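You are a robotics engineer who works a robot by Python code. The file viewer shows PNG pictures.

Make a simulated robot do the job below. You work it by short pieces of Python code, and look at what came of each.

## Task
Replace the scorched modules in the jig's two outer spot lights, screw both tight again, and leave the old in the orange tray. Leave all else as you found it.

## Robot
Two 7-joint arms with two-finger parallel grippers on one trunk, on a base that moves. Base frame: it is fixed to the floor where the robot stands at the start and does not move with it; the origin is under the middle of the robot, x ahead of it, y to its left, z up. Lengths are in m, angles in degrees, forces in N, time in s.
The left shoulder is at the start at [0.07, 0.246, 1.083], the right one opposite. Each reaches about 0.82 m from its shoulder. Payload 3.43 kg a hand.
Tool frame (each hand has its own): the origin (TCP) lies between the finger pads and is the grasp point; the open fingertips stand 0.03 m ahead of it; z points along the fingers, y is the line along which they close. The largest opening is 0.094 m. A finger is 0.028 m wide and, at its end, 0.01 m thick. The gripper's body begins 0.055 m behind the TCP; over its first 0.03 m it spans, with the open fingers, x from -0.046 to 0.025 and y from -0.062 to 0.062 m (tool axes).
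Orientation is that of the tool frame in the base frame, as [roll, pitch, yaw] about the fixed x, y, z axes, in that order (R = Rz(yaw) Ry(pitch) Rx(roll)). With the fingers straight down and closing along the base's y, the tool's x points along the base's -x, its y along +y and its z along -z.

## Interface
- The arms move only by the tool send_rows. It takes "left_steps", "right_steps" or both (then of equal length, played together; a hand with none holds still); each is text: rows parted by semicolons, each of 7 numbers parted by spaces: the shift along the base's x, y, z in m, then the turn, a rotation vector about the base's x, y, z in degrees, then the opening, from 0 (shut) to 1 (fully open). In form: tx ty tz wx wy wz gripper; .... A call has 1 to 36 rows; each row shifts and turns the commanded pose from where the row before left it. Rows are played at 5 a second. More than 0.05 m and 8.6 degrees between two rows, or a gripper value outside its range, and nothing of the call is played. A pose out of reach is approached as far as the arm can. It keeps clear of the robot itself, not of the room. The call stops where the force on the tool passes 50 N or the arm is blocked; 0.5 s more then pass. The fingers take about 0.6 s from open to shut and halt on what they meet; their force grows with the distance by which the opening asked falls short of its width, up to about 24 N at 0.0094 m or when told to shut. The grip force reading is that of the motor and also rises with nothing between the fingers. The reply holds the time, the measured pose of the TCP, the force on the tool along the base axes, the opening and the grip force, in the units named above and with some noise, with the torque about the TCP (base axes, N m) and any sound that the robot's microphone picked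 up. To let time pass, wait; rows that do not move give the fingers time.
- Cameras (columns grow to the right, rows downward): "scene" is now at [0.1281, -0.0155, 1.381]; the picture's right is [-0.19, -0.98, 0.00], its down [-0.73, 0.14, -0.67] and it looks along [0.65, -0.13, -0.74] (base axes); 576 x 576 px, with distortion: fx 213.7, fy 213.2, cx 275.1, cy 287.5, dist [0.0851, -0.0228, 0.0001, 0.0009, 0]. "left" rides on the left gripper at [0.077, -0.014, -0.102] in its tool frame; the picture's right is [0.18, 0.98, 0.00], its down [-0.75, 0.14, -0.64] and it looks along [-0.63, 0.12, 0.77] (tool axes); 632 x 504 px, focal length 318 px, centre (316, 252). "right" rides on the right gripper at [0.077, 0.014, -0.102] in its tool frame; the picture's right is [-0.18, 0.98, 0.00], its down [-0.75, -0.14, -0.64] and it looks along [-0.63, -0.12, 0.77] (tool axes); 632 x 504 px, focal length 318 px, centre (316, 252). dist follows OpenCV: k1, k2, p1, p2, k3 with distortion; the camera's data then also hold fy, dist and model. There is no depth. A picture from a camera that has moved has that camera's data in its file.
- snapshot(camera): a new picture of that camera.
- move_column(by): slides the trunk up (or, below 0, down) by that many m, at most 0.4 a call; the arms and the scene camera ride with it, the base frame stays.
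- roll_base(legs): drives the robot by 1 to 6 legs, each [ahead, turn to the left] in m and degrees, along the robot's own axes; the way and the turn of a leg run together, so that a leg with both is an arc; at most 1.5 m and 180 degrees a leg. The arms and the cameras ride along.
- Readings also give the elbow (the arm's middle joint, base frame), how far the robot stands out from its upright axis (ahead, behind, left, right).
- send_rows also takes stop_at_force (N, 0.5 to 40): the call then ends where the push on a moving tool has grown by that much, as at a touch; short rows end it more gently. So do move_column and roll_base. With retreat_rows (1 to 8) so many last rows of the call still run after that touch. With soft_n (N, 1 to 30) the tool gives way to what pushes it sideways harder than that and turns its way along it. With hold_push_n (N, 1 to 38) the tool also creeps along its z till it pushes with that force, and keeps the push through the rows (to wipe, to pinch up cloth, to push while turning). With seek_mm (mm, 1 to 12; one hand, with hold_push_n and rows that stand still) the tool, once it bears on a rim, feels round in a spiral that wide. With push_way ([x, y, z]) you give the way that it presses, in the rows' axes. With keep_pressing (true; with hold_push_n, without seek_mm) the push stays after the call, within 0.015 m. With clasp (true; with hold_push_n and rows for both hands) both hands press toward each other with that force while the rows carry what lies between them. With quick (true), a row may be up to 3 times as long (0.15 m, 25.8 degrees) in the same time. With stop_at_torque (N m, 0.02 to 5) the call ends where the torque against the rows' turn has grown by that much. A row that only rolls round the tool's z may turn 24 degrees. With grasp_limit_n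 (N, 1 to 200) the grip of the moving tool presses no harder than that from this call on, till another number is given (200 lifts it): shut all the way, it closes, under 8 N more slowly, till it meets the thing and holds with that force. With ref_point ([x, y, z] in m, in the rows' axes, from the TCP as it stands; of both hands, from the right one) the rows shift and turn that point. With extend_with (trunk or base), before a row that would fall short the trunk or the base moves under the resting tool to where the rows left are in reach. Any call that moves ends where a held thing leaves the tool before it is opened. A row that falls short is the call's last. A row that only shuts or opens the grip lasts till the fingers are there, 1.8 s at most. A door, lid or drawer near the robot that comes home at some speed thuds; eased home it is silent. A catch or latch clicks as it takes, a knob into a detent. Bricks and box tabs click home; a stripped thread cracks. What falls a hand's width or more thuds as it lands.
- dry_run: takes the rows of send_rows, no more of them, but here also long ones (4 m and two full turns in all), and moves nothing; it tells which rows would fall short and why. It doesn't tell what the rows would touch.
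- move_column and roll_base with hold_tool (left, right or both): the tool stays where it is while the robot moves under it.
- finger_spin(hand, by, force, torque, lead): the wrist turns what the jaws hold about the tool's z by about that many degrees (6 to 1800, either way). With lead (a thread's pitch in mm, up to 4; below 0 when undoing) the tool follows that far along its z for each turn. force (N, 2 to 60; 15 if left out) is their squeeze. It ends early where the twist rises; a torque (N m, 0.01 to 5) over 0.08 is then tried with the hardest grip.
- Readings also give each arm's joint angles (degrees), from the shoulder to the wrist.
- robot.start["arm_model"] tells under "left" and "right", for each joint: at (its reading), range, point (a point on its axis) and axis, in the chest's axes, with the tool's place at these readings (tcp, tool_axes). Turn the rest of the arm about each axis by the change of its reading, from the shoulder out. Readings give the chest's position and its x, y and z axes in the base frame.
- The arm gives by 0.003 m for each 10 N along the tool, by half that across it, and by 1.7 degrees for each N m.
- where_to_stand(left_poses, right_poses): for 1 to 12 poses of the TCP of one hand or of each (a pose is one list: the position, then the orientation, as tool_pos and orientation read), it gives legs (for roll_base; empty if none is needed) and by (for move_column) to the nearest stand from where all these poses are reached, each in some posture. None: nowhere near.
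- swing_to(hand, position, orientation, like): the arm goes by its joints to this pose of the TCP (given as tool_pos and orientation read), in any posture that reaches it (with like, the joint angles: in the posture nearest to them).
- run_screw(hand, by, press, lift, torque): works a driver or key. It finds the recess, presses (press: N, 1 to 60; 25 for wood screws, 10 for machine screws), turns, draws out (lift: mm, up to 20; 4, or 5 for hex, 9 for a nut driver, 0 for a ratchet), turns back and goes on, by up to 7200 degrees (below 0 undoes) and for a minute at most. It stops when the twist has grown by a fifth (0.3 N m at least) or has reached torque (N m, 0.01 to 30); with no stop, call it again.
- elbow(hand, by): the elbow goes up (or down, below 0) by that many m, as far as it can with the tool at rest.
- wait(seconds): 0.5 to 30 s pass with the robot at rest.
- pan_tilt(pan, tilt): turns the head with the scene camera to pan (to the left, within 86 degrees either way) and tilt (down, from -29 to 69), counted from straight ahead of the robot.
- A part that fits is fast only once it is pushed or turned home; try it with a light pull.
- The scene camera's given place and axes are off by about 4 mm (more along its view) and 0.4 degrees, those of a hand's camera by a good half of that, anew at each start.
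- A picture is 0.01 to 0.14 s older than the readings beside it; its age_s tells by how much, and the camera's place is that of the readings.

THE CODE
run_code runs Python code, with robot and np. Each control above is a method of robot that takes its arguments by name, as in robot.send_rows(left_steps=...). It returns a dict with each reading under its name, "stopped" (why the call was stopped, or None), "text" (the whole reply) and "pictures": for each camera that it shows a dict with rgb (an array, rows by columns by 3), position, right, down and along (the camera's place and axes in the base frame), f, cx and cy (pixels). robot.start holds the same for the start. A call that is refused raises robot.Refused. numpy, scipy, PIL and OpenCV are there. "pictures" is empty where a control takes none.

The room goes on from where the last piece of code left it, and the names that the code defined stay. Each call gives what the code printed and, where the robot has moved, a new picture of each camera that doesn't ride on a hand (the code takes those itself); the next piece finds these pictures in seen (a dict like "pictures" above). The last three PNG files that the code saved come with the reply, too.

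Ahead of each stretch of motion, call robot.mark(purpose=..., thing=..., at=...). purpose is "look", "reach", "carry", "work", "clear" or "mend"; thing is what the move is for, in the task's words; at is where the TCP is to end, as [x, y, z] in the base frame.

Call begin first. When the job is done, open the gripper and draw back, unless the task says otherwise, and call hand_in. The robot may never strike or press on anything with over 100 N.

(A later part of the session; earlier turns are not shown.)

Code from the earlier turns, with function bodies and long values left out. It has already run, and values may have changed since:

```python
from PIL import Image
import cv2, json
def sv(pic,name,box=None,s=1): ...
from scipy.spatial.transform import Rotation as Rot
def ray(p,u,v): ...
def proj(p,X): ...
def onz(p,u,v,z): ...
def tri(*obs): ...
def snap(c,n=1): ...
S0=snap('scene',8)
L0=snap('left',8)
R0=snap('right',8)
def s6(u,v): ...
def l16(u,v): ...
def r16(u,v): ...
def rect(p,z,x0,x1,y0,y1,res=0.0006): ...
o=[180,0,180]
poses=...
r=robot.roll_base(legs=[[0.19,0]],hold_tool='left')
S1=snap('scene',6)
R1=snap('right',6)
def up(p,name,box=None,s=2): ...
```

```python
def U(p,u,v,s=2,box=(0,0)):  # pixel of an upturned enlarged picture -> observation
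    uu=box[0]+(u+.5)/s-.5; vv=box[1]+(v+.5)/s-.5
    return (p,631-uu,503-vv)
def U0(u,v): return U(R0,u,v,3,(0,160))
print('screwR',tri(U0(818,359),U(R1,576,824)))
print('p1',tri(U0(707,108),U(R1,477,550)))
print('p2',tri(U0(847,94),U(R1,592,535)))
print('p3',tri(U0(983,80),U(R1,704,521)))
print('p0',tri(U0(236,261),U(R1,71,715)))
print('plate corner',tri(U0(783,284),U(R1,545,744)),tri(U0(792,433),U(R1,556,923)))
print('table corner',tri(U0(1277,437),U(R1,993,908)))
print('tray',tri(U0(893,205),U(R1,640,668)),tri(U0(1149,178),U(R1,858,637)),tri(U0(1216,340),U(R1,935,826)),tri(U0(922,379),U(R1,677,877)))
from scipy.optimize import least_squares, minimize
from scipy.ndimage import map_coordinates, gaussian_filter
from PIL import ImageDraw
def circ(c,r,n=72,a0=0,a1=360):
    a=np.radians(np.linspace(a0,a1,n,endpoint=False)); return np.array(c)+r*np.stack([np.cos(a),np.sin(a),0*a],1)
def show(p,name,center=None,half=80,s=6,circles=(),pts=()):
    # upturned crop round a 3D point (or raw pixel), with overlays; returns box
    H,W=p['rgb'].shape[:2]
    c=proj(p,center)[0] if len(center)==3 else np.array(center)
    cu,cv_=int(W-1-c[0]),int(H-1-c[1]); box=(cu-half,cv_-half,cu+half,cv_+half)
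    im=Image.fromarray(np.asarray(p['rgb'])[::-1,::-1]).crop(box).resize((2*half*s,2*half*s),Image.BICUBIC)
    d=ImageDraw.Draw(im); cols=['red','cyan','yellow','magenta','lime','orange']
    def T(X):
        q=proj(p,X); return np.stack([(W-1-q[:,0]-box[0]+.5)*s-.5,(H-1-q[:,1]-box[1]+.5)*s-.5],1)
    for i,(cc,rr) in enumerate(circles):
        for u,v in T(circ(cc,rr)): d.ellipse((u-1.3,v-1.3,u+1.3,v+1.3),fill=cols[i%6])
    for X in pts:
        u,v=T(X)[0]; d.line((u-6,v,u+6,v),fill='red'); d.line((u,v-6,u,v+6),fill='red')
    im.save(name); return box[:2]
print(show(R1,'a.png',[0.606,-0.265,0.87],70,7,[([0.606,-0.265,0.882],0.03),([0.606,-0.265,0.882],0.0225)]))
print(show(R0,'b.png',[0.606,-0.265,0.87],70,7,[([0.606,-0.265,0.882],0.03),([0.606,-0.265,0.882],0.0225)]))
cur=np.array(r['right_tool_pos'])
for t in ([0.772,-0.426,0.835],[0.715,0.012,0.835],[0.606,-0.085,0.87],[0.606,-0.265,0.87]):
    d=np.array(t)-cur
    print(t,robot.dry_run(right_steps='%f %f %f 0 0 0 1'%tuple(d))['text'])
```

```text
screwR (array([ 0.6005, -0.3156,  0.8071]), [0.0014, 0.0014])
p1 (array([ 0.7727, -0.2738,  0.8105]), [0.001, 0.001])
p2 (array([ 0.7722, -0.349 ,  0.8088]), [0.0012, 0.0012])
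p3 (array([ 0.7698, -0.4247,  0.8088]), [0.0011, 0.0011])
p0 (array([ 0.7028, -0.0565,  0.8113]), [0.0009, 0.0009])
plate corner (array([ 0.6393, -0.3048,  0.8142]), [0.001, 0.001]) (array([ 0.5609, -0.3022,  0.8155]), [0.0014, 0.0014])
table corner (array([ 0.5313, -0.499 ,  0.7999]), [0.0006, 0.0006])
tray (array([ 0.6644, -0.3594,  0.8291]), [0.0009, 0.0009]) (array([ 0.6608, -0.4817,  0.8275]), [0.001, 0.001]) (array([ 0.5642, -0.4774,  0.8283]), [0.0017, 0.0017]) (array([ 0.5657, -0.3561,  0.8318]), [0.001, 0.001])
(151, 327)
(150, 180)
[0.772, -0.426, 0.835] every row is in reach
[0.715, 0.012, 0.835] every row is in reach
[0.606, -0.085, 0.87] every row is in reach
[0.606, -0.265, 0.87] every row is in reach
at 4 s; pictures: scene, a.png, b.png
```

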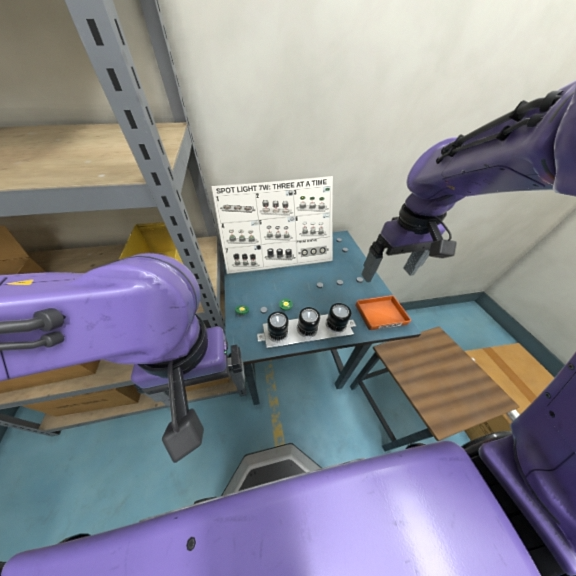

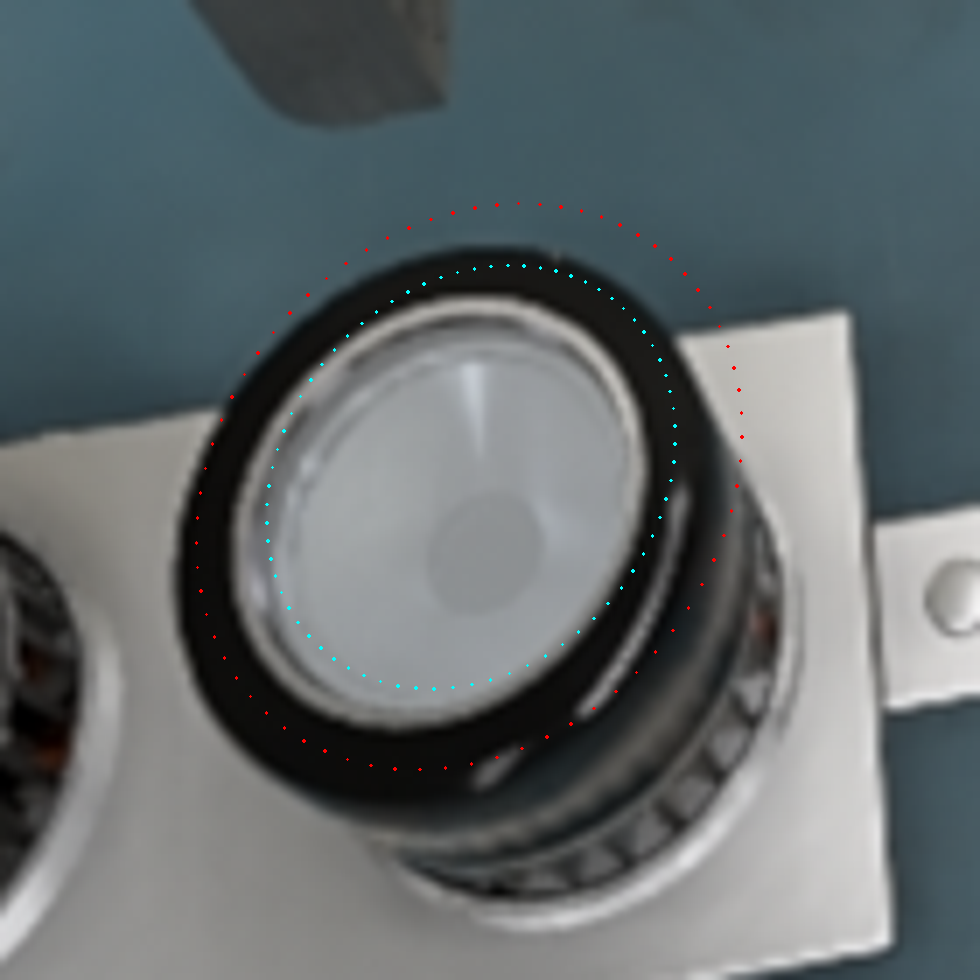

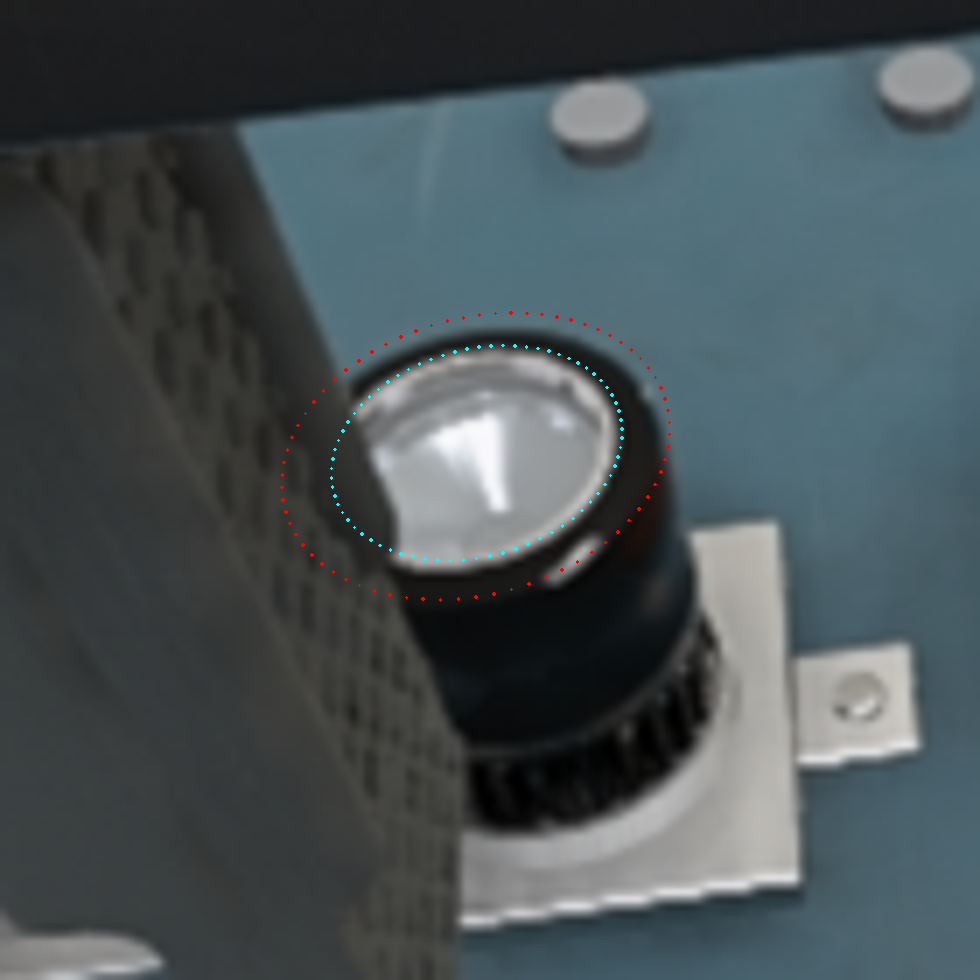

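```python
OPEN=0.094
ST={'r':r,'g':1.0}
LOG=[]
def RD(yaw=0): return Rot.from_euler('z',yaw,degrees=True)*Rot.from_euler('xyz',[180,0,180],degrees=True)
def P(): return np.array(ST['r']['right_tool_pos'])
def Q(): return Rot.from_euler('xyz',ST['r']['right_orientation'],degrees=True)
def brief(r):
    keep=[l for l in r['text'].split('\n') if not l.startswith(('left_','trunk','stands','chest axes','head pan','right_elbow','robot x'))]
    print(' | '.join(k.replace('right_','') for k in keep))
def took(r,quiet=False):
    ST['r']=r; LOG.append(r['text'])
    if not quiet: brief(r)
    return r
def fmt(rows): return ';'.join(' '.join('%.5f'%x for x in row) for row in rows)
def send(rows,**kw):
    ST['g']=rows[-1][6]
    return took(robot.send_rows(right_steps=fmt(rows),**kw))
def path_rows(vias,R=None,g=None,v=0.03,n=None,blend=0.02,still=0,gspan=(0,1),rspan=(0,1)):
    pts=[P()]+[np.array(x,float) for x in vias]
    dense=[pts[0]]
    for i in range(1,len(pts)-1):
        a,b,c=pts[i-1],pts[i],pts[i+1]
        la,lc=np.linalg.norm(a-b),np.linalg.norm(c-b)
        A=b+(a-b)/la*min(blend,la/2); C=b+(c-b)/lc*min(blend,lc/2)
        for t in np.linspace(0,1,12): dense.append((1-t)**2*A+2*t*(1-t)*b+t*t*C)
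    dense.append(pts[-1]); dense=np.array(dense)
    s=np.r_[0,np.cumsum(np.linalg.norm(np.diff(dense,axis=0),axis=1))]
    w=np.zeros(3) if R is None else (R*Q().inv()).as_rotvec(degrees=True)
    if n is None: n=int(max(2,np.ceil(1.35*s[-1]/v),np.ceil(1.35*np.linalg.norm(w)/8.0/(rspan[1]-rspan[0]))))
    t=np.linspace(0,1,n+1); e=0.4*t+0.6*(3*t*t-2*t**3)
    X=np.stack([np.interp(e*s[-1],s,dense[:,k]) for k in range(3)],1)
    g0=ST['g']; g1=g0 if g is None else g
    er=np.clip((e-rspan[0])/(rspan[1]-rspan[0]),0,1); eg=np.clip((e-gspan[0])/(gspan[1]-gspan[0]),0,1)
    rows=[list(X[i+1]-X[i])+list(w*(er[i+1]-er[i]))+[g0+(g1-g0)*eg[i+1]] for i in range(n)]
    return rows+[[0]*6+[g1]]*still
def go(*vias,R=None,g=None,v=0.03,n=None,blend=0.02,still=0,gspan=(0,1),rspan=(0,1),**kw):
    return send(path_rows(vias,R,g,v,n,blend,still,gspan,rspan),**kw)
PICS={}
def look(name,n=4):
    p=snap('right',n); p['tcp']=P(); p['R']=Q().as_matrix(); p['open']=ST['r']['right_opening']; PICS[name]=p; return p
R1['tcp']=P();R1['R']=Q().as_matrix();PICS['R1']=R1
robot.mark(purpose='reach',thing='shell of the right outer spot light',at=[0.602,-0.2625,0.935])
go([0.602,-0.2625,0.98],[0.602,-0.2625,0.935],R=RD(0),g=0.85,blend=0.04)
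R2=look('R2')
print(R2['R'].T@(R2['position']-R2['tcp']),R1['R'].T@(R1['position']-R1['tcp']))
up(R2,'r.png')
print(show(R2,'a.png',[0.602,-0.2625,0.87],100,5,[([0.602,-0.2625,0.885],0.029),([0.602,-0.2625,0.885],0.0225)]))
```

```text
t: 5.5 | tool_pos: [0.6026, -0.262, 0.9338] | orientation: [179.7, -0.2, 180.0] | ft_force: [-0.2, -0.9, 0.7] | moment: [-0.02, 0.02, 0.04] | opening: 0.0812 | grasp_force: 0.2 | joint angles: [159.9, -11.9, -8.8, 117.8, 34.4, -53.2, -4.9] | right joints allow a turn about the tool's z of: [30.0, -250.0] | chest position: [0.16, -0.0001, 1.0823]
[ 0.07696256  0.01344296 -0.10366302] [ 0.07587878  0.01512131 -0.10239427]
(214, 236)
at 5 s; pictures: scene, r.png, a.png
```

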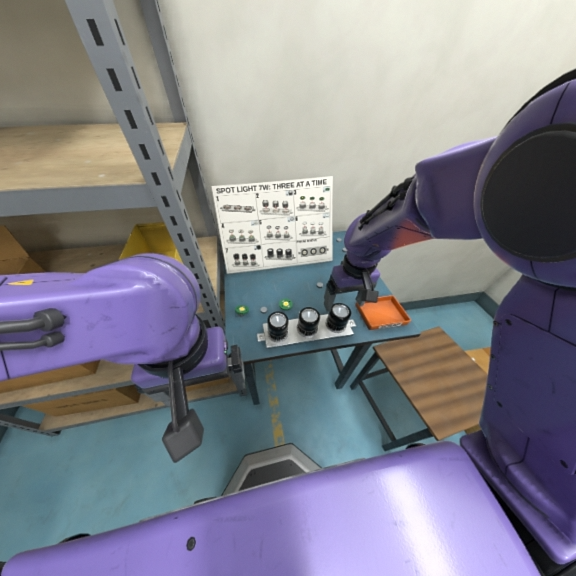

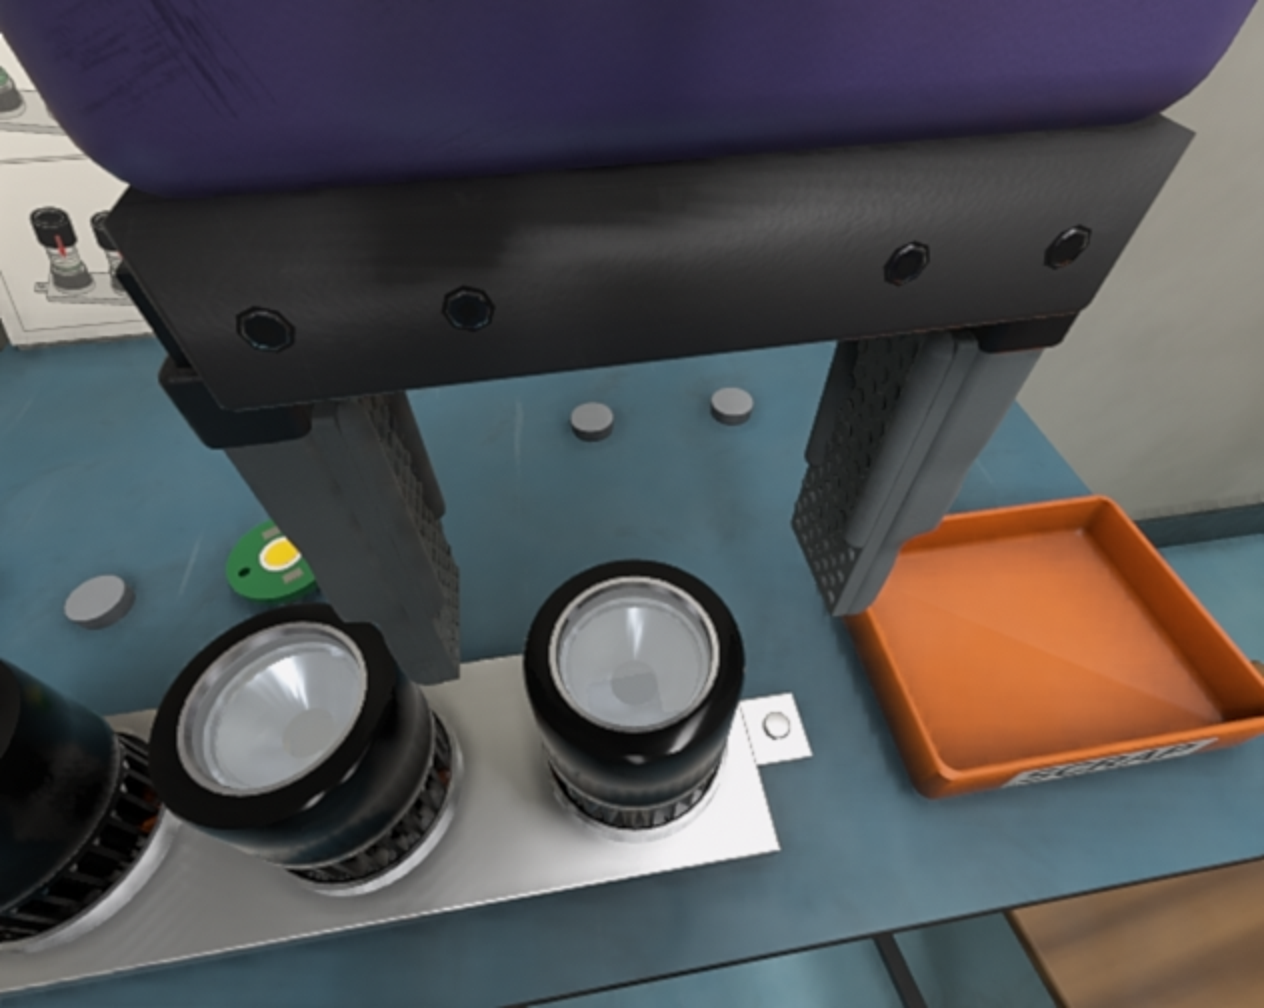

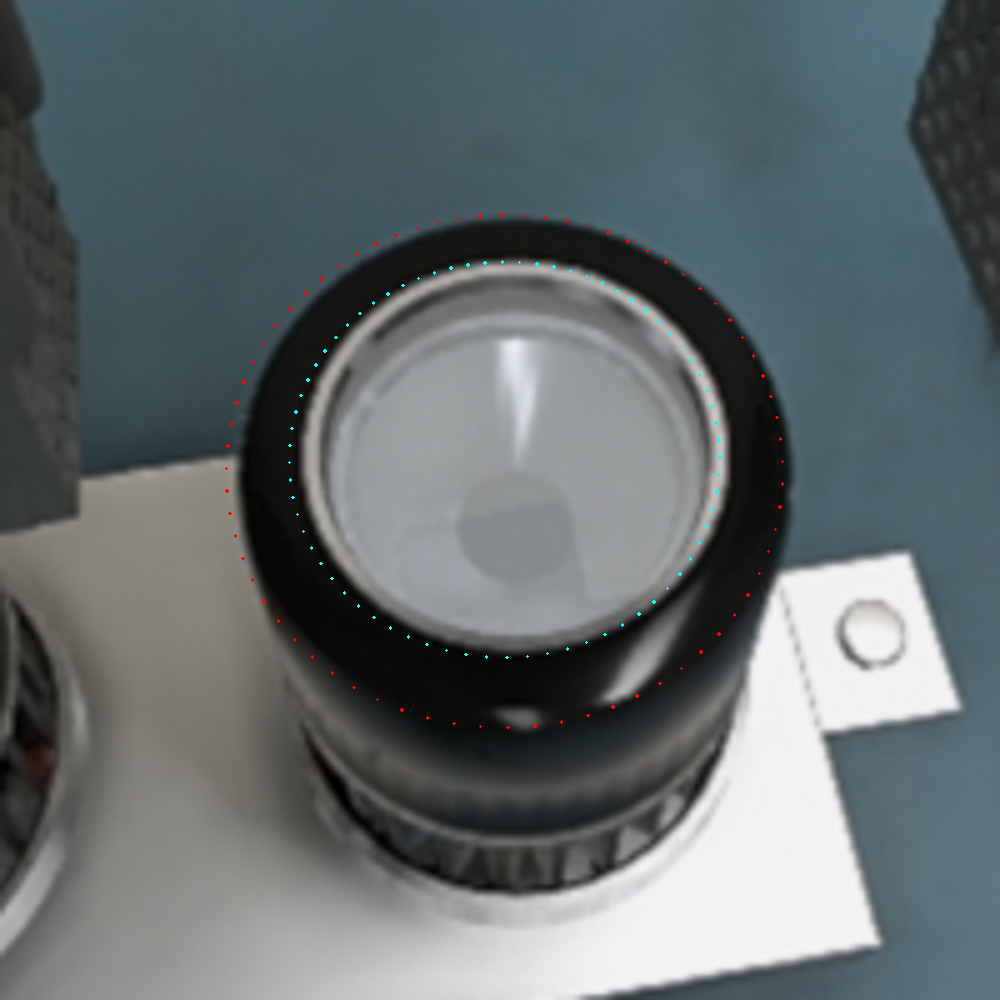

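```python
az=np.radians(10.63);ti=np.radians(40)
CR=np.array([[-np.sin(az),np.cos(az),0],[-np.cos(ti)*np.cos(az),-np.cos(ti)*np.sin(az),-np.sin(ti)],[-np.sin(ti)*np.cos(az),-np.sin(ti)*np.sin(az),np.cos(ti)]]).T
CP=np.array([0.0767,0.0144,-0.1024])
def toolcam(p,cp=None,cr=None):
    cp=CP if cp is None else cp; cr=CR if cr is None else cr
    q=dict(p); q['position']=cp; q['right'],q['down'],q['along']=cr.T; return q
def tips(o): return [[sx*0.014,sy*o/2,0.03] for sx in(1,-1) for sy in (1,-1)]
ims=[]
for p,o in ((R1,0.0939),(R2,0.0812)):
    row=[]
    for sy in (1,-1):
        print(show(toolcam(p),'t.png',[0,sy*o/2,0.024],55,5,pts=tips(o))); row.append(np.array(Image.open('t.png')))
    ims.append(np.hstack(row))
Image.fromarray((255*(np.vstack(ims)/255)**0.7).astype('uint8')).save('a.png')
import os; os.remove('t.png')
def edgepts(p,c,r,sign=0,w=4,n=90,a0=0,a1=360,chan=None,sig=0.6,thr=4):
    # strongest edge across a projected circle; sign>0: brighter outside
    im=np.asarray(p['rgb']).astype(float); im=im.mean(2) if chan is None else im@np.array(chan)
    im=gaussian_filter(im,sig)
    A=proj(p,circ(c,r,n,a0,a1)); B=proj(p,circ(c,r,n,a0+.5,a1+.5)); C=proj(p,c)[0]
    out=[]; ts=np.arange(-w,w+.01,.1)
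    for a,b in zip(A,B):
        t=(b-a)/np.linalg.norm(b-a); nn=np.array([t[1],-t[0]])
        if nn@(a-C)<0: nn=-nn
        q=a+ts[:,None]*nn
        if q.min()<1 or q[:,0].max()>im.shape[1]-2 or q[:,1].max()>im.shape[0]-2: continue
        g=np.gradient(map_coordinates(im,[q[:,1],q[:,0]],order=3),.1)
        g=np.abs(g) if sign==0 else sign*g
        k=g.argmax()
        if 0<k<len(ts)-1 and g[k]>thr: out.append(q[k])
    return np.array(out)
def back(p,uv,z):
    d=((uv[:,0]-p['cx'])/p['f'])[:,None]*p['right']+((uv[:,1]-p['cy'])/p['f'])[:,None]*p['down']+p['along']
    return p['position']+d*((z-p['position'][2])/d[:,2])[:,None]
def fitc(p,c,r,fix='z',ws=(4,2,1.5),**kw):
    c=np.array(c,float)
    for w in ws:
        E=edgepts(p,c,r,w=w,**kw)
        def un(x): return (np.array([x[0],x[1],c[2]]),x[2]) if fix=='z' else ((np.array(x),r) if fix=='r' else (np.array([x[0],x[1],c[2]]),r))
        def f(x):
            cc,rr=un(x); return (np.linalg.norm(back(p,E,cc[2])[:,:2]-cc[:2],axis=1)-rr)*1000
        s=least_squares(f,[c[0],c[1],r if fix=='z' else c[2]],loss='cauchy',f_scale=0.15,x_scale=0.001)
        c,r=un(s.x)
    return c.round(5),round(float(r),5),len(E),round(float(np.median(np.abs(s.fun))),3)
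for z in (0.882,0.885,0.888):
    print(z,[fitc(p,[0.602,-0.263,z],0.0222,sign=-1) for p in (R0,R1,R2)])
    print('  mid',[fitc(p,[0.603,-0.173,z],0.0222,sign=-1) for p in (R1,R2)])
```

```text
(156, 259)
(356, 226)
(170, 256)
(343, 228)
0.882 [(array([ 0.60483, -0.26358,  0.882  ]), 0.02288, 68, 0.112), (array([ 0.60295, -0.26143,  0.882  ]), 0.02245, 90, 0.039), (array([ 0.60369, -0.26395,  0.882  ]), 0.02265, 90, 0.043)]
  mid [(array([ 0.60567, -0.17015,  0.882  ]), 0.02244, 90, 0.053), (array([ 0.60393, -0.1729 ,  0.882  ]), 0.02103, 37, 0.182)]
0.885 [(array([ 0.60203, -0.2643 ,  0.885  ]), 0.02262, 68, 0.104), (array([ 0.60198, -0.26218,  0.885  ]), 0.0222, 90, 0.039), (array([ 0.6022 , -0.26367,  0.885  ]), 0.02222, 90, 0.044)]
  mid [(array([ 0.60468, -0.17193,  0.885  ]), 0.02219, 90, 0.059), (array([ 0.6047 , -0.17306,  0.885  ]), 0.02217, 90, 0.026)]
0.888 [(array([ 0.59923, -0.26505,  0.888  ]), 0.02235, 68, 0.116), (array([ 0.60102, -0.26292,  0.888  ]), 0.02194, 90, 0.039), (array([ 0.6007 , -0.26338,  0.888  ]), 0.02178, 90, 0.043)]
  mid [(array([ 0.60368, -0.17371,  0.888  ]), 0.02193, 90, 0.052), (array([ 0.60316, -0.17455,  0.888  ]), 0.02174, 90, 0.025)]
at 5 s; pictures: a.png
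```

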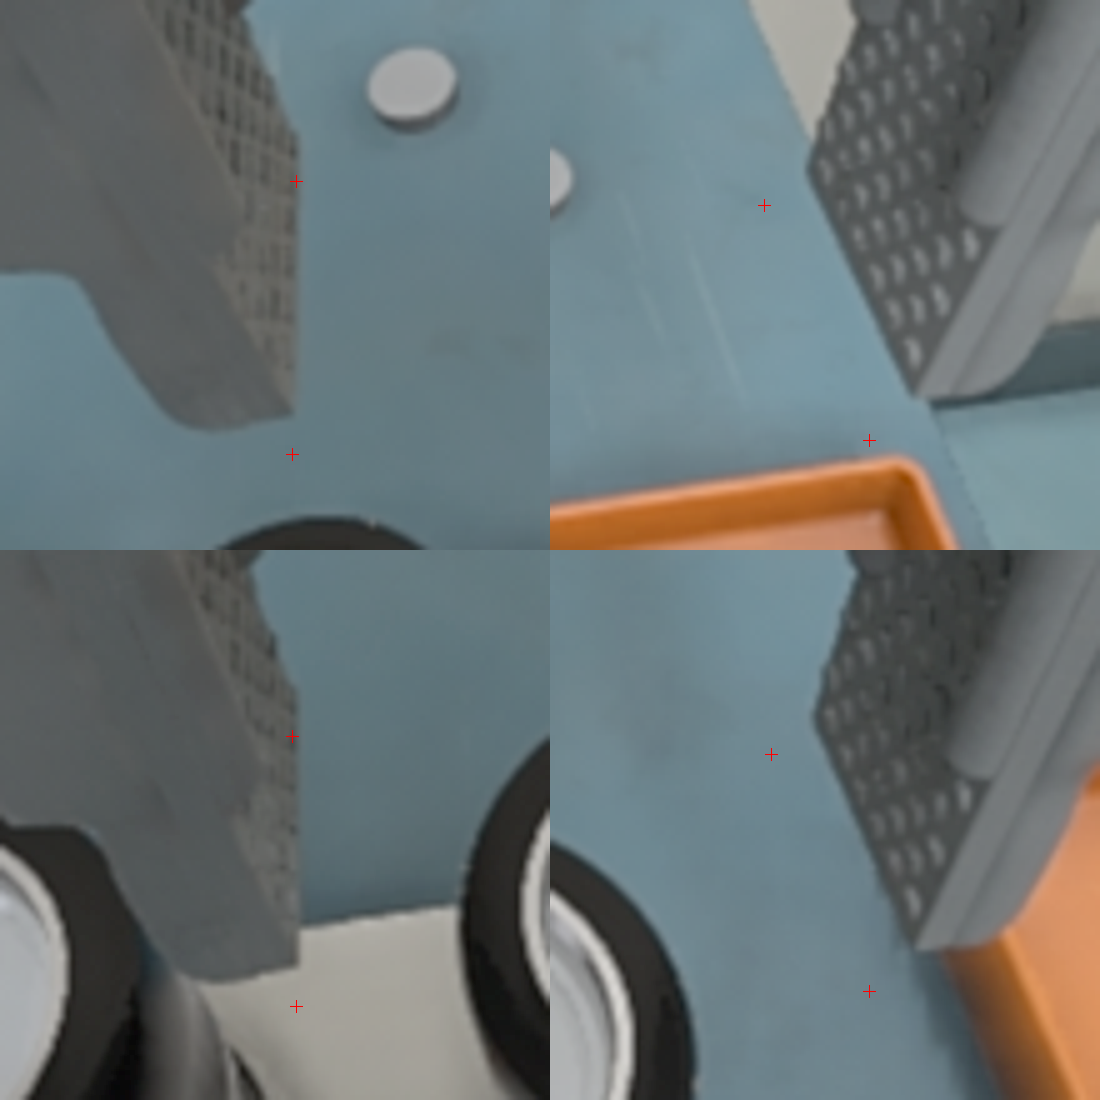

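```python
obs=[]
for box,o,sy,off,near,far in (((156,259),.0939,1,(0,0),(294,412),(299,138)),((356,226),.0939,-1,(550,0),(915,398),(806,172)),((170,256),.0812,1,(0,550),(299,965),(297,692)),((343,228),.0812,-1,(550,550),(918,950),(813,716))):
    for sx,q in ((1,near),(-1,far)):
        obs.append((sx,sy*o/2,U(None,q[0]-off[0],q[1]-off[1],5,box)[1:]))
def f(x,prior=True):
    cr=Rot.from_rotvec(x[3:6],degrees=True).as_matrix()@CR
    q=toolcam(R2,CP+x[:3]/1000,cr)
    res=[(proj(q,[sx*(0.014+x[6]/1000),y+np.sign(y)*x[7]/1000,0.03])[0]-uv)/0.4 for sx,y,uv in obs]
    return np.r_[np.ravel(res),x[3:6]/0.25,x[6]/0.3,x[7]/0.3]
s=least_squares(f,np.zeros(8)); print(s.x.round(2),s.fun.round(1))
```

```text
[-0.24  2.72  7.63  0.38 -0.07 -0.28 -0.35  0.31] [ 0.7  0.3  0.1 -0.8 -1.1 -1.1 -0.5  2.6 -0.8  0.7 -0.4 -1.3  1.3 -0.6
  0.6  0.3  1.5 -0.3 -1.1 -1.2  1. ]
at 5 s; pictures: none, as the robot has not moved
```

```python
XR=s.x.copy()
CRL=CR.copy(); CRL[1,:]*=-1; CRL[:,0]*=-1
CPL=CP*[1,-1,1]
row=[]
for sy in (1,-1):
    print(show(toolcam(L0,CPL,CRL),'t.png',[0,sy*.0937/2,0.024],55,5,pts=tips(.0937))); row.append(np.array(Image.open('t.png')))
os.remove('t.png')
Image.fromarray((255*(np.hstack(row)/255)**0.7).astype('uint8')).save('a.png')
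```

```text
(164, 226)
(363, 259)
at 5 s; pictures: a.png
```

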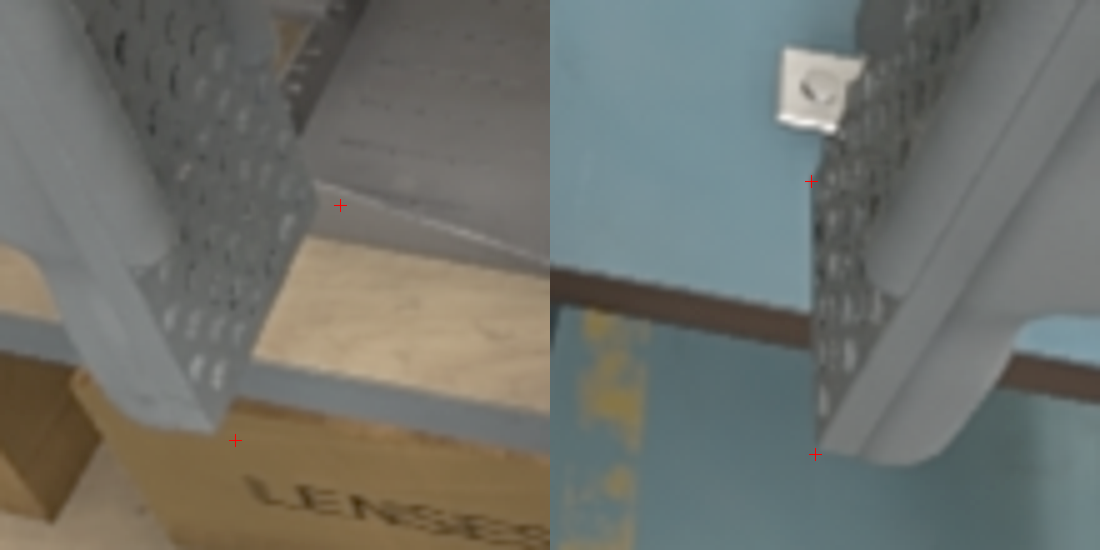

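```python
GB=[1.5,-0.5,-0.5]  # grey/white against the blue table
feat={'R':([0.602,-0.263,0.885],0.0222,dict(sign=-1),(R0,R1,R2)),
      'M':([0.6047,-0.1725,0.885],0.0222,dict(sign=-1),(R1,R2)),
      'p1':([0.7727,-0.2738,0.8095],0.0115,dict(sign=-1),(R0,R1,R2)),
      'p2':([0.7722,-0.349,0.8095],0.0115,dict(sign=-1),(R0,R1,R2)),
      'p3':([0.7698,-0.4247,0.8095],0.0115,dict(sign=-1),(R0,R1)),
      'p0':([0.7035,-0.056,0.8095],0.0115,dict(sign=-1),(R0,R1,R2))}
OB=[]
for k,(c,rr,kw,ps) in feat.items():
    for p in ps:
        c2,r2,n,e=fitc(p,c,rr,ws=(3,2,1.5),**kw); print(k,c2,r2,n,e)
        OB.append((k,p,edgepts(p,c2,r2,w=1.5,n=36,**kw)))
def corr(p,x):
    # x: dp mm (tool), drot deg (tool), focal scale
    Rc=np.stack([p['right'],p['down'],p['along']],1); Rc=Rot.from_matrix(Rc).as_matrix()
    Rt=Rc@CR.T; t=p['position']-Rt@CP
    q=dict(p); q['position']=t+Rt@(CP+x[:3]/1000)
    q['right'],q['down'],q['along']=(Rt@Rot.from_rotvec(x[3:6],degrees=True).as_matrix()@CR).T
    q['f']=318*(1+x[6]/100); q['tcpc']=t; q['Rc']=Rt
    return q
keys=list(feat)
def F(x):
    cam=x[:7]; res=[]
    for k,p,E in OB:
        i=10+4*keys.index(k); c=x[i:i+3]/1000; rr=x[i+3]/1000
        q=corr(p,cam); dist=(c-q['position'])@q['along']
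        res.append((np.linalg.norm(back(q,E,c[2])[:,:2]-c[:2],axis=1)-rr)*318/dist/0.5)
    q=toolcam(R2,CP+cam[:3]/1000,Rot.from_rotvec(cam[3:6],degrees=True).as_matrix()@CR); q['f']=318*(1+cam[6]/100)
    res+= [(proj(q,[sx*(0.014+x[7]/1000),y+np.sign(y)*x[8]/1000,0.026+x[9]/1000])[0]-uv)/0.4 for sx,y,uv in obs]
    res.append([x[6]/0.5,x[7]/0.3,x[8]/0.3,x[9]/0.01]); res.append(cam[3:6]/0.4)
    return np.concatenate(res)
x0=np.r_[np.zeros(10),np.concatenate([np.r_[feat[k][0],feat[k][1]]*1000 for k in keys])]
s=least_squares(F,x0,loss='soft_l1'); print(s.x[:10].round(2)); 
for i,k in enumerate(keys): print(k,s.x[10+4*i:14+4*i].round(2))
print(np.sqrt(np.mean(s.fun[:-23]**2))*0.5,s.fun[-23:].round(1))
CAM=s.x[:7].copy()
for p in (R1,R2): q=corr(p,CAM); print(q['tcpc'],p['tcp'],Rot.from_matrix(q['Rc']).as_euler('xyz',degrees=True))
```

```text
R [ 0.60203 -0.2643   0.885  ] 0.02262 68 0.104
R [ 0.60198 -0.26218  0.885  ] 0.0222 90 0.039
R [ 0.6022  -0.26367  0.885  ] 0.02222 90 0.044
M [ 0.60468 -0.17193  0.885  ] 0.02219 90 0.056
M [ 0.6047  -0.17306  0.885  ] 0.02217 90 0.026
p1 [ 0.77434 -0.27455  0.8095 ] 0.01125 89 0.308
p1 [ 0.77313 -0.27215  0.8095 ] 0.01096 90 0.124
p1 [ 0.77456 -0.27395  0.8095 ] 0.01107 90 0.11
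p2 [ 0.77178 -0.34998  0.8095 ] 0.01098 85 0.205
p2 [ 0.7707  -0.34756  0.8095 ] 0.011 90 0.117
p2 [ 0.7726  -0.35008  0.8095 ] 0.01102 90 0.116
p3 [ 0.76956 -0.42548  0.8095 ] 0.01105 78 0.251
p3 [ 0.76853 -0.42303  0.8095 ] 0.0109 90 0.103
p0 [ 0.70436 -0.05543  0.8095 ] 0.01115 90 0.151
p0 [ 0.70425 -0.05293  0.8095 ] 0.01103 90 0.099
p0 [ 0.70453 -0.0541   0.8095 ] 0.01103 90 0.065
[ 1.78  1.71  2.87  0.25 -0.49 -0.84  1.22 -0.18  0.19  0.  ]
R [ 602.45 -261.49  882.96   22.08]
M [ 604.33 -171.11  881.13   22.19]
p1 [ 772.19 -269.62  810.71   10.88]
p2 [ 770.44 -343.81  811.71   10.88]
p3 [ 770.39 -418.38  810.45   10.86]
p0 [702.51 -52.71 806.7   10.98]
0.2534139462384425 [ 1.6  1.1 -0.5  0.7 -1.  -4.6 -0.9  0.8  0.2  1.2 -0.8 -0.1  1.7 -3.9
  0.3 -1.3  2.4 -0.6  0.6  0.   0.6 -1.2 -2.1]
[ 0.59484333 -0.34080525  1.04275567] [ 0.594  -0.3419  1.0428] [ 1.79840444e+02 -7.82266695e-02  1.79932291e+02]
[ 0.60233041 -0.26304446  0.93506135] [ 0.6026 -0.262   0.9338] [179.72324428  -0.20238892 179.97053996]
at 5 s; pictures: none, as the robot has not moved
```

```python
R0['tcp']=np.array(robot.start['right_tool_pos']); PICS['R0']=R0
for k,p in PICS.items(): p['name']=k
def tool0(p):
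    Rc=Rot.from_matrix(np.stack([p['right'],p['down'],p['along']],1)).as_matrix()
    Rt=Rc@CR.T; t=p['position']-Rt@CP
    return (t+p['tcp'])/2,Rt
def cam_at(p,cam=None,d=None):
    cam=CAM if cam is None else cam
    d=p.get('d',np.zeros(6)) if d is None else d
    if 't0' not in p: p['t0'],p['R0']=tool0(p)
    t=p['t0']+d[:3]/1000; Rt=Rot.from_rotvec(d[3:],degrees=True).as_matrix()@p['R0']
    q={'rgb':p['rgb'],'cx':316.,'cy':252.,'f':318*(1+cam[6]/100),'position':t+Rt@(CP+cam[:3]/1000),'t':t,'Rt':Rt}
    q['right'],q['down'],q['along']=(Rt@Rot.from_rotvec(cam[3:6],degrees=True).as_matrix()@CR).T
    return q
FE={k:np.r_[v[0],v[1]] for k,v in feat.items()}
def BA(verbose=True):
    global CAM,FING
    keys=list(FE); names=sorted({p['name'] for k,p,E in OB}); nf=9+4*len(keys)
    def F(x):
        cam=x[:7]; res=[]
        qs={n:cam_at(PICS[n],cam,x[nf+6*i:nf+6*i+6]) for i,n in enumerate(names)}
        G={k:x[9+4*i:13+4*i] for i,k in enumerate(keys)}
        for k,p,E in OB:
            c=G[k][:3]/1000; q=qs[p['name']]; dist=(c-q['position'])@q['along']
            res.append((np.linalg.norm(back(q,E,c[2])[:,:2]-c[:2],axis=1)-G[k][3]/1000)*318/dist/0.6)
        q=toolcam(R2,CP+cam[:3]/1000,Rot.from_rotvec(cam[3:6],degrees=True).as_matrix()@CR); q['f']=318*(1+cam[6]/100)
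        res+= [(proj(q,[sx*(0.014+x[7]/1000),y+np.sign(y)*x[8]/1000,0.026])[0]-uv)/0.6 for sx,y,uv in obs]
        res.append([x[6]/0.3,x[7]/0.5,x[8]/0.5]); res.append(cam[3:6]/0.3)
        for i,n in enumerate(names): res.append(x[nf+6*i:nf+6*i+6]/np.array([.4]*3+[.06]*3)/(2.5 if n=='R0' else 1))
        for grp in (['R','M','L'],['p0','p1','p2','p3']):
            g=[G[k] for k in grp if k in G]
            for a in g[1:]: res.append([(a[2]-g[0][2])/0.1,(a[3]-g[0][3])/0.05])
        return np.concatenate(res)
    x0=np.r_[CAM,0,0,np.concatenate([FE[k]*1000 for k in keys]),np.concatenate([PICS[n].get('d',np.zeros(6)) for n in names])]
    s=least_squares(F,x0,loss='soft_l1',max_nfev=40)
    CAM=s.x[:7].copy(); FING=s.x[7:9]
    for i,k in enumerate(keys): FE[k]=s.x[9+4*i:13+4*i]/1000
    for i,n in enumerate(names): PICS[n]['d']=s.x[nf+6*i:nf+6*i+6].copy()
    if verbose:
        sd=np.sqrt(np.diag(np.linalg.pinv(s.jac.T@s.jac)))
        print('cam',s.x[:9].round(2),'sd',sd[:9].round(2),'cost',round(s.cost,1),len(s.fun))
        for k in keys: print(k,(FE[k]*1000).round(2))
        for n in names: print(n,PICS[n]['d'].round(2))
np.set_printoptions(suppress=True,linewidth=160)
CAM=np.zeros(7); BA()
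q=cam_at(R2); print('tcp',q['t'],'lamp - tcp',FE['R'][:3]-q['t'])
c=FE['R'][:3]
print(show(q,'a.png',c-[0,0,.015],100,5,[(c,FE['R'][3]),(c-[0,0,.003],0.029),(c-[0,0,.04],0.029),(c-[0,0,.06],0.029)]))
```

```text
cam [-0.3   1.79  2.61  0.    0.19 -0.36  0.42 -0.32  0.32] sd [1.24 0.47 1.75 0.12 0.2  0.16 0.51 0.23 0.58] cost 40.4 608
R [ 601.64 -260.82  881.37   22.16]
M [ 603.65 -170.5   881.35   22.14]
p1 [ 771.62 -269.97  806.77   10.94]
p2 [ 769.87 -345.08  806.78   10.95]
p3 [ 767.96 -420.05  806.74   10.94]
p0 [701.51 -52.41 806.76  10.95]
R0 [ 0.53  0.77  0.76  0.05 -0.   -0.05]
R1 [ 0.37 -0.1   0.03 -0.05 -0.03  0.03]
R2 [-0.68  0.   -0.14  0.06  0.04 -0.03]
tcp [ 0.60178255 -0.262519    0.93429419] lamp - tcp [-0.00014466  0.00169998 -0.05292434]
(216, 235)
at 5 s; pictures: a.png
```

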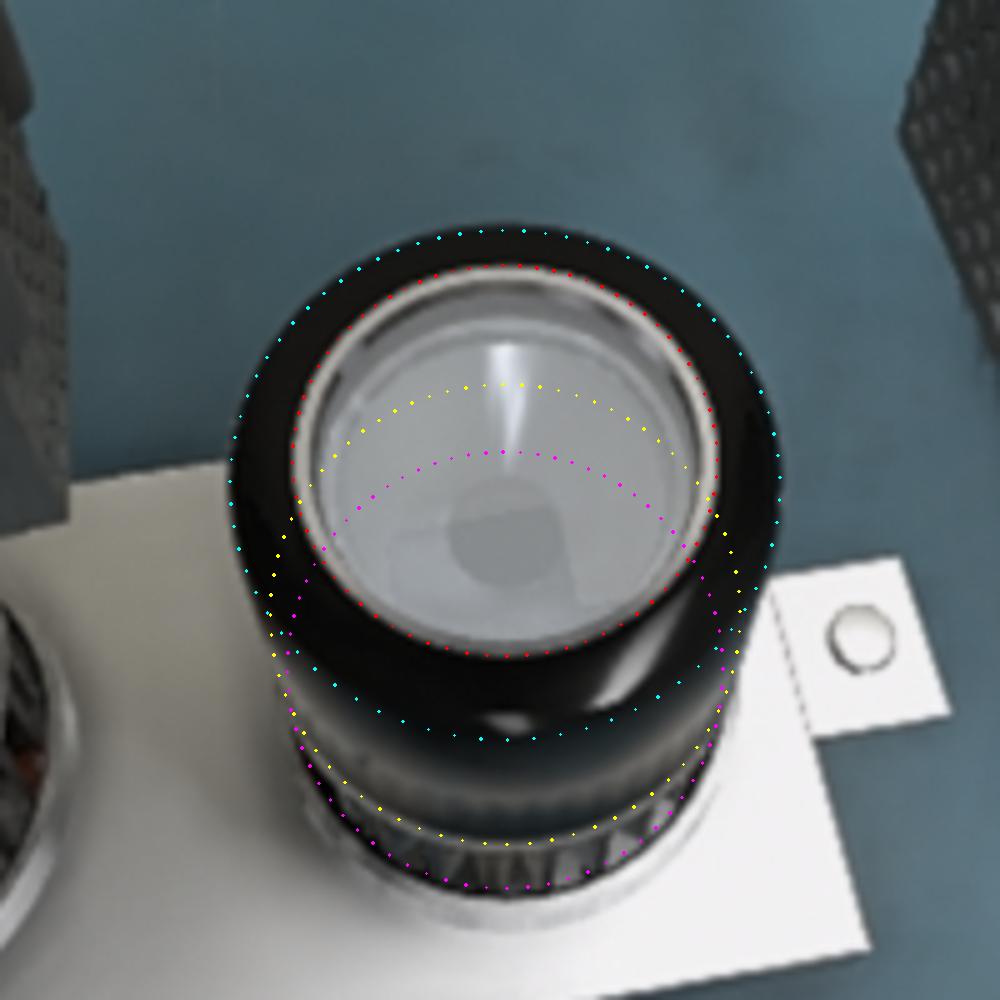

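```python
def P(): return np.array(ST['tcp']) if ST.get('tcp') is not None else np.array(ST['r']['right_tool_pos'])
def took(r,quiet=False):
    ST['r']=r; ST['tcp']=None; LOG.append(r['text'])
    if not quiet: brief(r)
    return r
FKW={k:dict(sign=-1) for k in FE}
def masked(q,E,o):
    # drop pixels hidden by the hand (finger boxes and body)
    m=np.zeros((504,632),'uint8'); tc=toolcam(q,CP+CAM[:3]/1000,Rot.from_rotvec(CAM[3:6],degrees=True).as_matrix()@CR)
    for sy in (1,-1):
        for z0,z1,th,wx in ((0.027,0.0,0.011,0.015),(0.010,-0.055,0.019,0.018)):
            B=[[x,sy*(o/2+y),z] for x in(-wx,wx) for y in(-0.0005,th) for z in(z0,z1)]
            cv2.fillConvexPoly(m,cv2.convexHull(proj(tc,B).astype('int32')),1)
    cv2.fillConvexPoly(m,np.array([[0,352],[631,286],[631,503],[0,503]],'int32'),1)
    return E[m[E[:,1].astype(int),E[:,0].astype(int)]==0] if len(E) else E
def look(name,use=('M','p0','p1','p2','p3'),n=4,add=True):
    p=snap('right',n); p['tcp']=np.array(ST['r']['right_tool_pos']); p['open']=ST['r']['right_opening']; p['name']=name; PICS[name]=p
    d=np.zeros(6); Es=[]
    for w in (3,1.5):
        q=cam_at(p,None,d); Es=[]
        for k in use:
            if (FE[k][:3]-q['position'])@q['along']<0.05: continue
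            E=masked(q,edgepts(q,FE[k][:3],FE[k][3],w=w,n=36,thr=6,**FKW[k]),p['open'])
            if len(E)>=16: Es.append((k,E))
        def F(d):
            q=cam_at(p,None,d); res=[d/np.array([.4]*3+[.06]*3)]
            for k,E in Es:
                c=FE[k][:3]; dist=(c-q['position'])@q['along']
                res.append((np.linalg.norm(back(q,E,c[2])[:,:2]-c[:2],axis=1)-FE[k][3])*318/dist/0.6)
            return np.concatenate(res)
        s=least_squares(F,d,loss='soft_l1'); d=s.x
    p['d']=d; q=cam_at(p); ST['tcp']=q['t']; q['open']=p['open']
    i=6; info=[]
    for k,E in Es:
        e=np.sqrt(np.mean(s.fun[i:i+len(E)]**2))*0.6; i+=len(E); info.append((k,len(E),round(float(e),2)))
        if add and e<0.45: OB.append((k,p,E))
    print(name,'tcp',(q['t']*1000).round(1),'d',d.round(2),info)
    return q
ST['tcp']=cam_at(R2)['t']
cR=FE['R'][:3].copy()
robot.mark(purpose='reach',thing='shell of the right outer spot light',at=[cR[0],cR[1],0.882])
go([cR[0],cR[1],0.882],R=RD(0),g=0.73,gspan=(0,0.4),v=0.02)
q=look('R3',use=('R','M','p0','p1','p2','p3'))
up(q,'r.png')
```

```text
t: 6.7 | tool_pos: [0.6006, -0.2611, 0.8825] | orientation: [-179.7, 0.1, 180.0] | ft_force: [0.1, 0.5, 0.6] | moment: [0.02, 0.0, -0.01] | opening: 0.0687 | grasp_force: 0.1 | joint angles: [152.6, -11.1, -7.7, 118.5, 33.3, -43.0, -8.6] | right joints allow a turn about the tool's z of: [30.0, -240.0] | chest position: [0.16, -0.0002, 1.0823]
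R3 tcp [ 601.6 -261.2  882.1] d [ 0.26 -0.1  -0.35  0.01 -0.11 -0.03] [('R', 36, 0.2), ('M', 32, 0.29)]
at 7 s; pictures: scene, r.png
```

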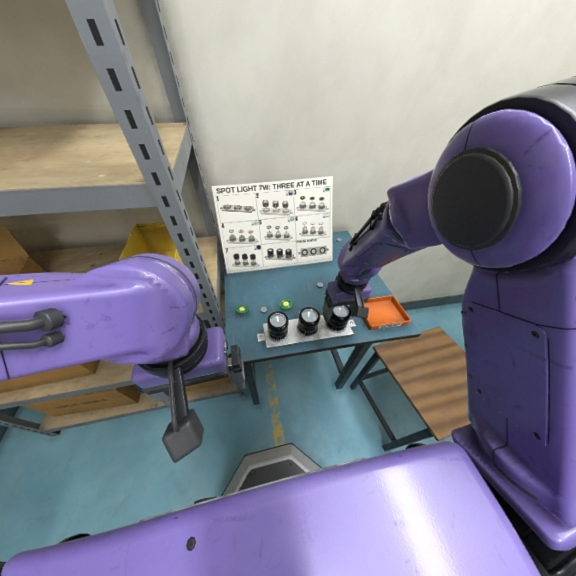

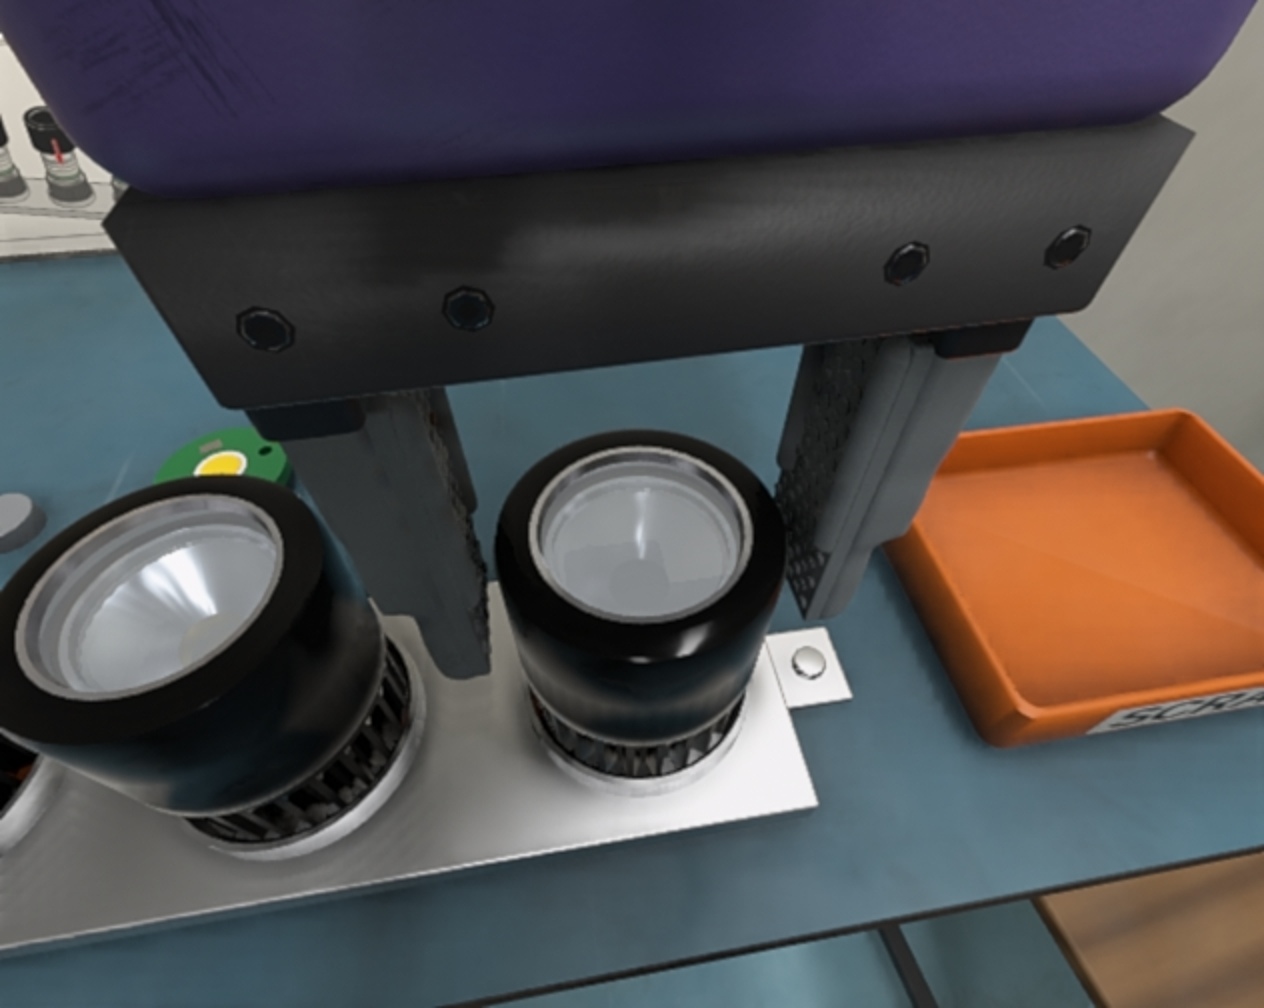

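```python
robot.mark(purpose='work',thing='unscrew the shell of the right outer spot light',at=[cR[0],cR[1],0.883])
took(robot.finger_spin(hand='right',by=-180,force=20,torque=1.5,lead=-1.5))
ST['g']=ST['r']['right_opening']/OPEN
q=look('R4')
print(fitc(q,cR,FE['R'][3],fix='r',sign=-1),cR)
up(q,'r.png')
```

```text
t: 14.8 | tool_pos: [0.6004, -0.2618, 0.8852] | orientation: [179.9, -0.2, 0.2] | ft_force: [0.6, 0.4, -0.8] | mean force: [-0.32, 0.13, -0.42] | moment: [0.03, 0.01, -0.02] | opening: 0.0733 | grasp_force: 0.0 | joint angles: [151.2, 31.9, 13.3, 118.9, -35.2, -55.1, -130.2] | chest position: [0.1601, -0.0011, 1.083] | fingers rolled: -180.0 | strokes: 2
R4 tcp [ 601.2 -261.5  884.8] d [0. 0. 0. 0. 0. 0.] []
(array([ 0.59936, -0.26121,  0.88212]), 0.02216, 90, 0.039) [ 0.60163789 -0.26081902  0.88136985]
at 15 s; pictures: scene, r.png
```

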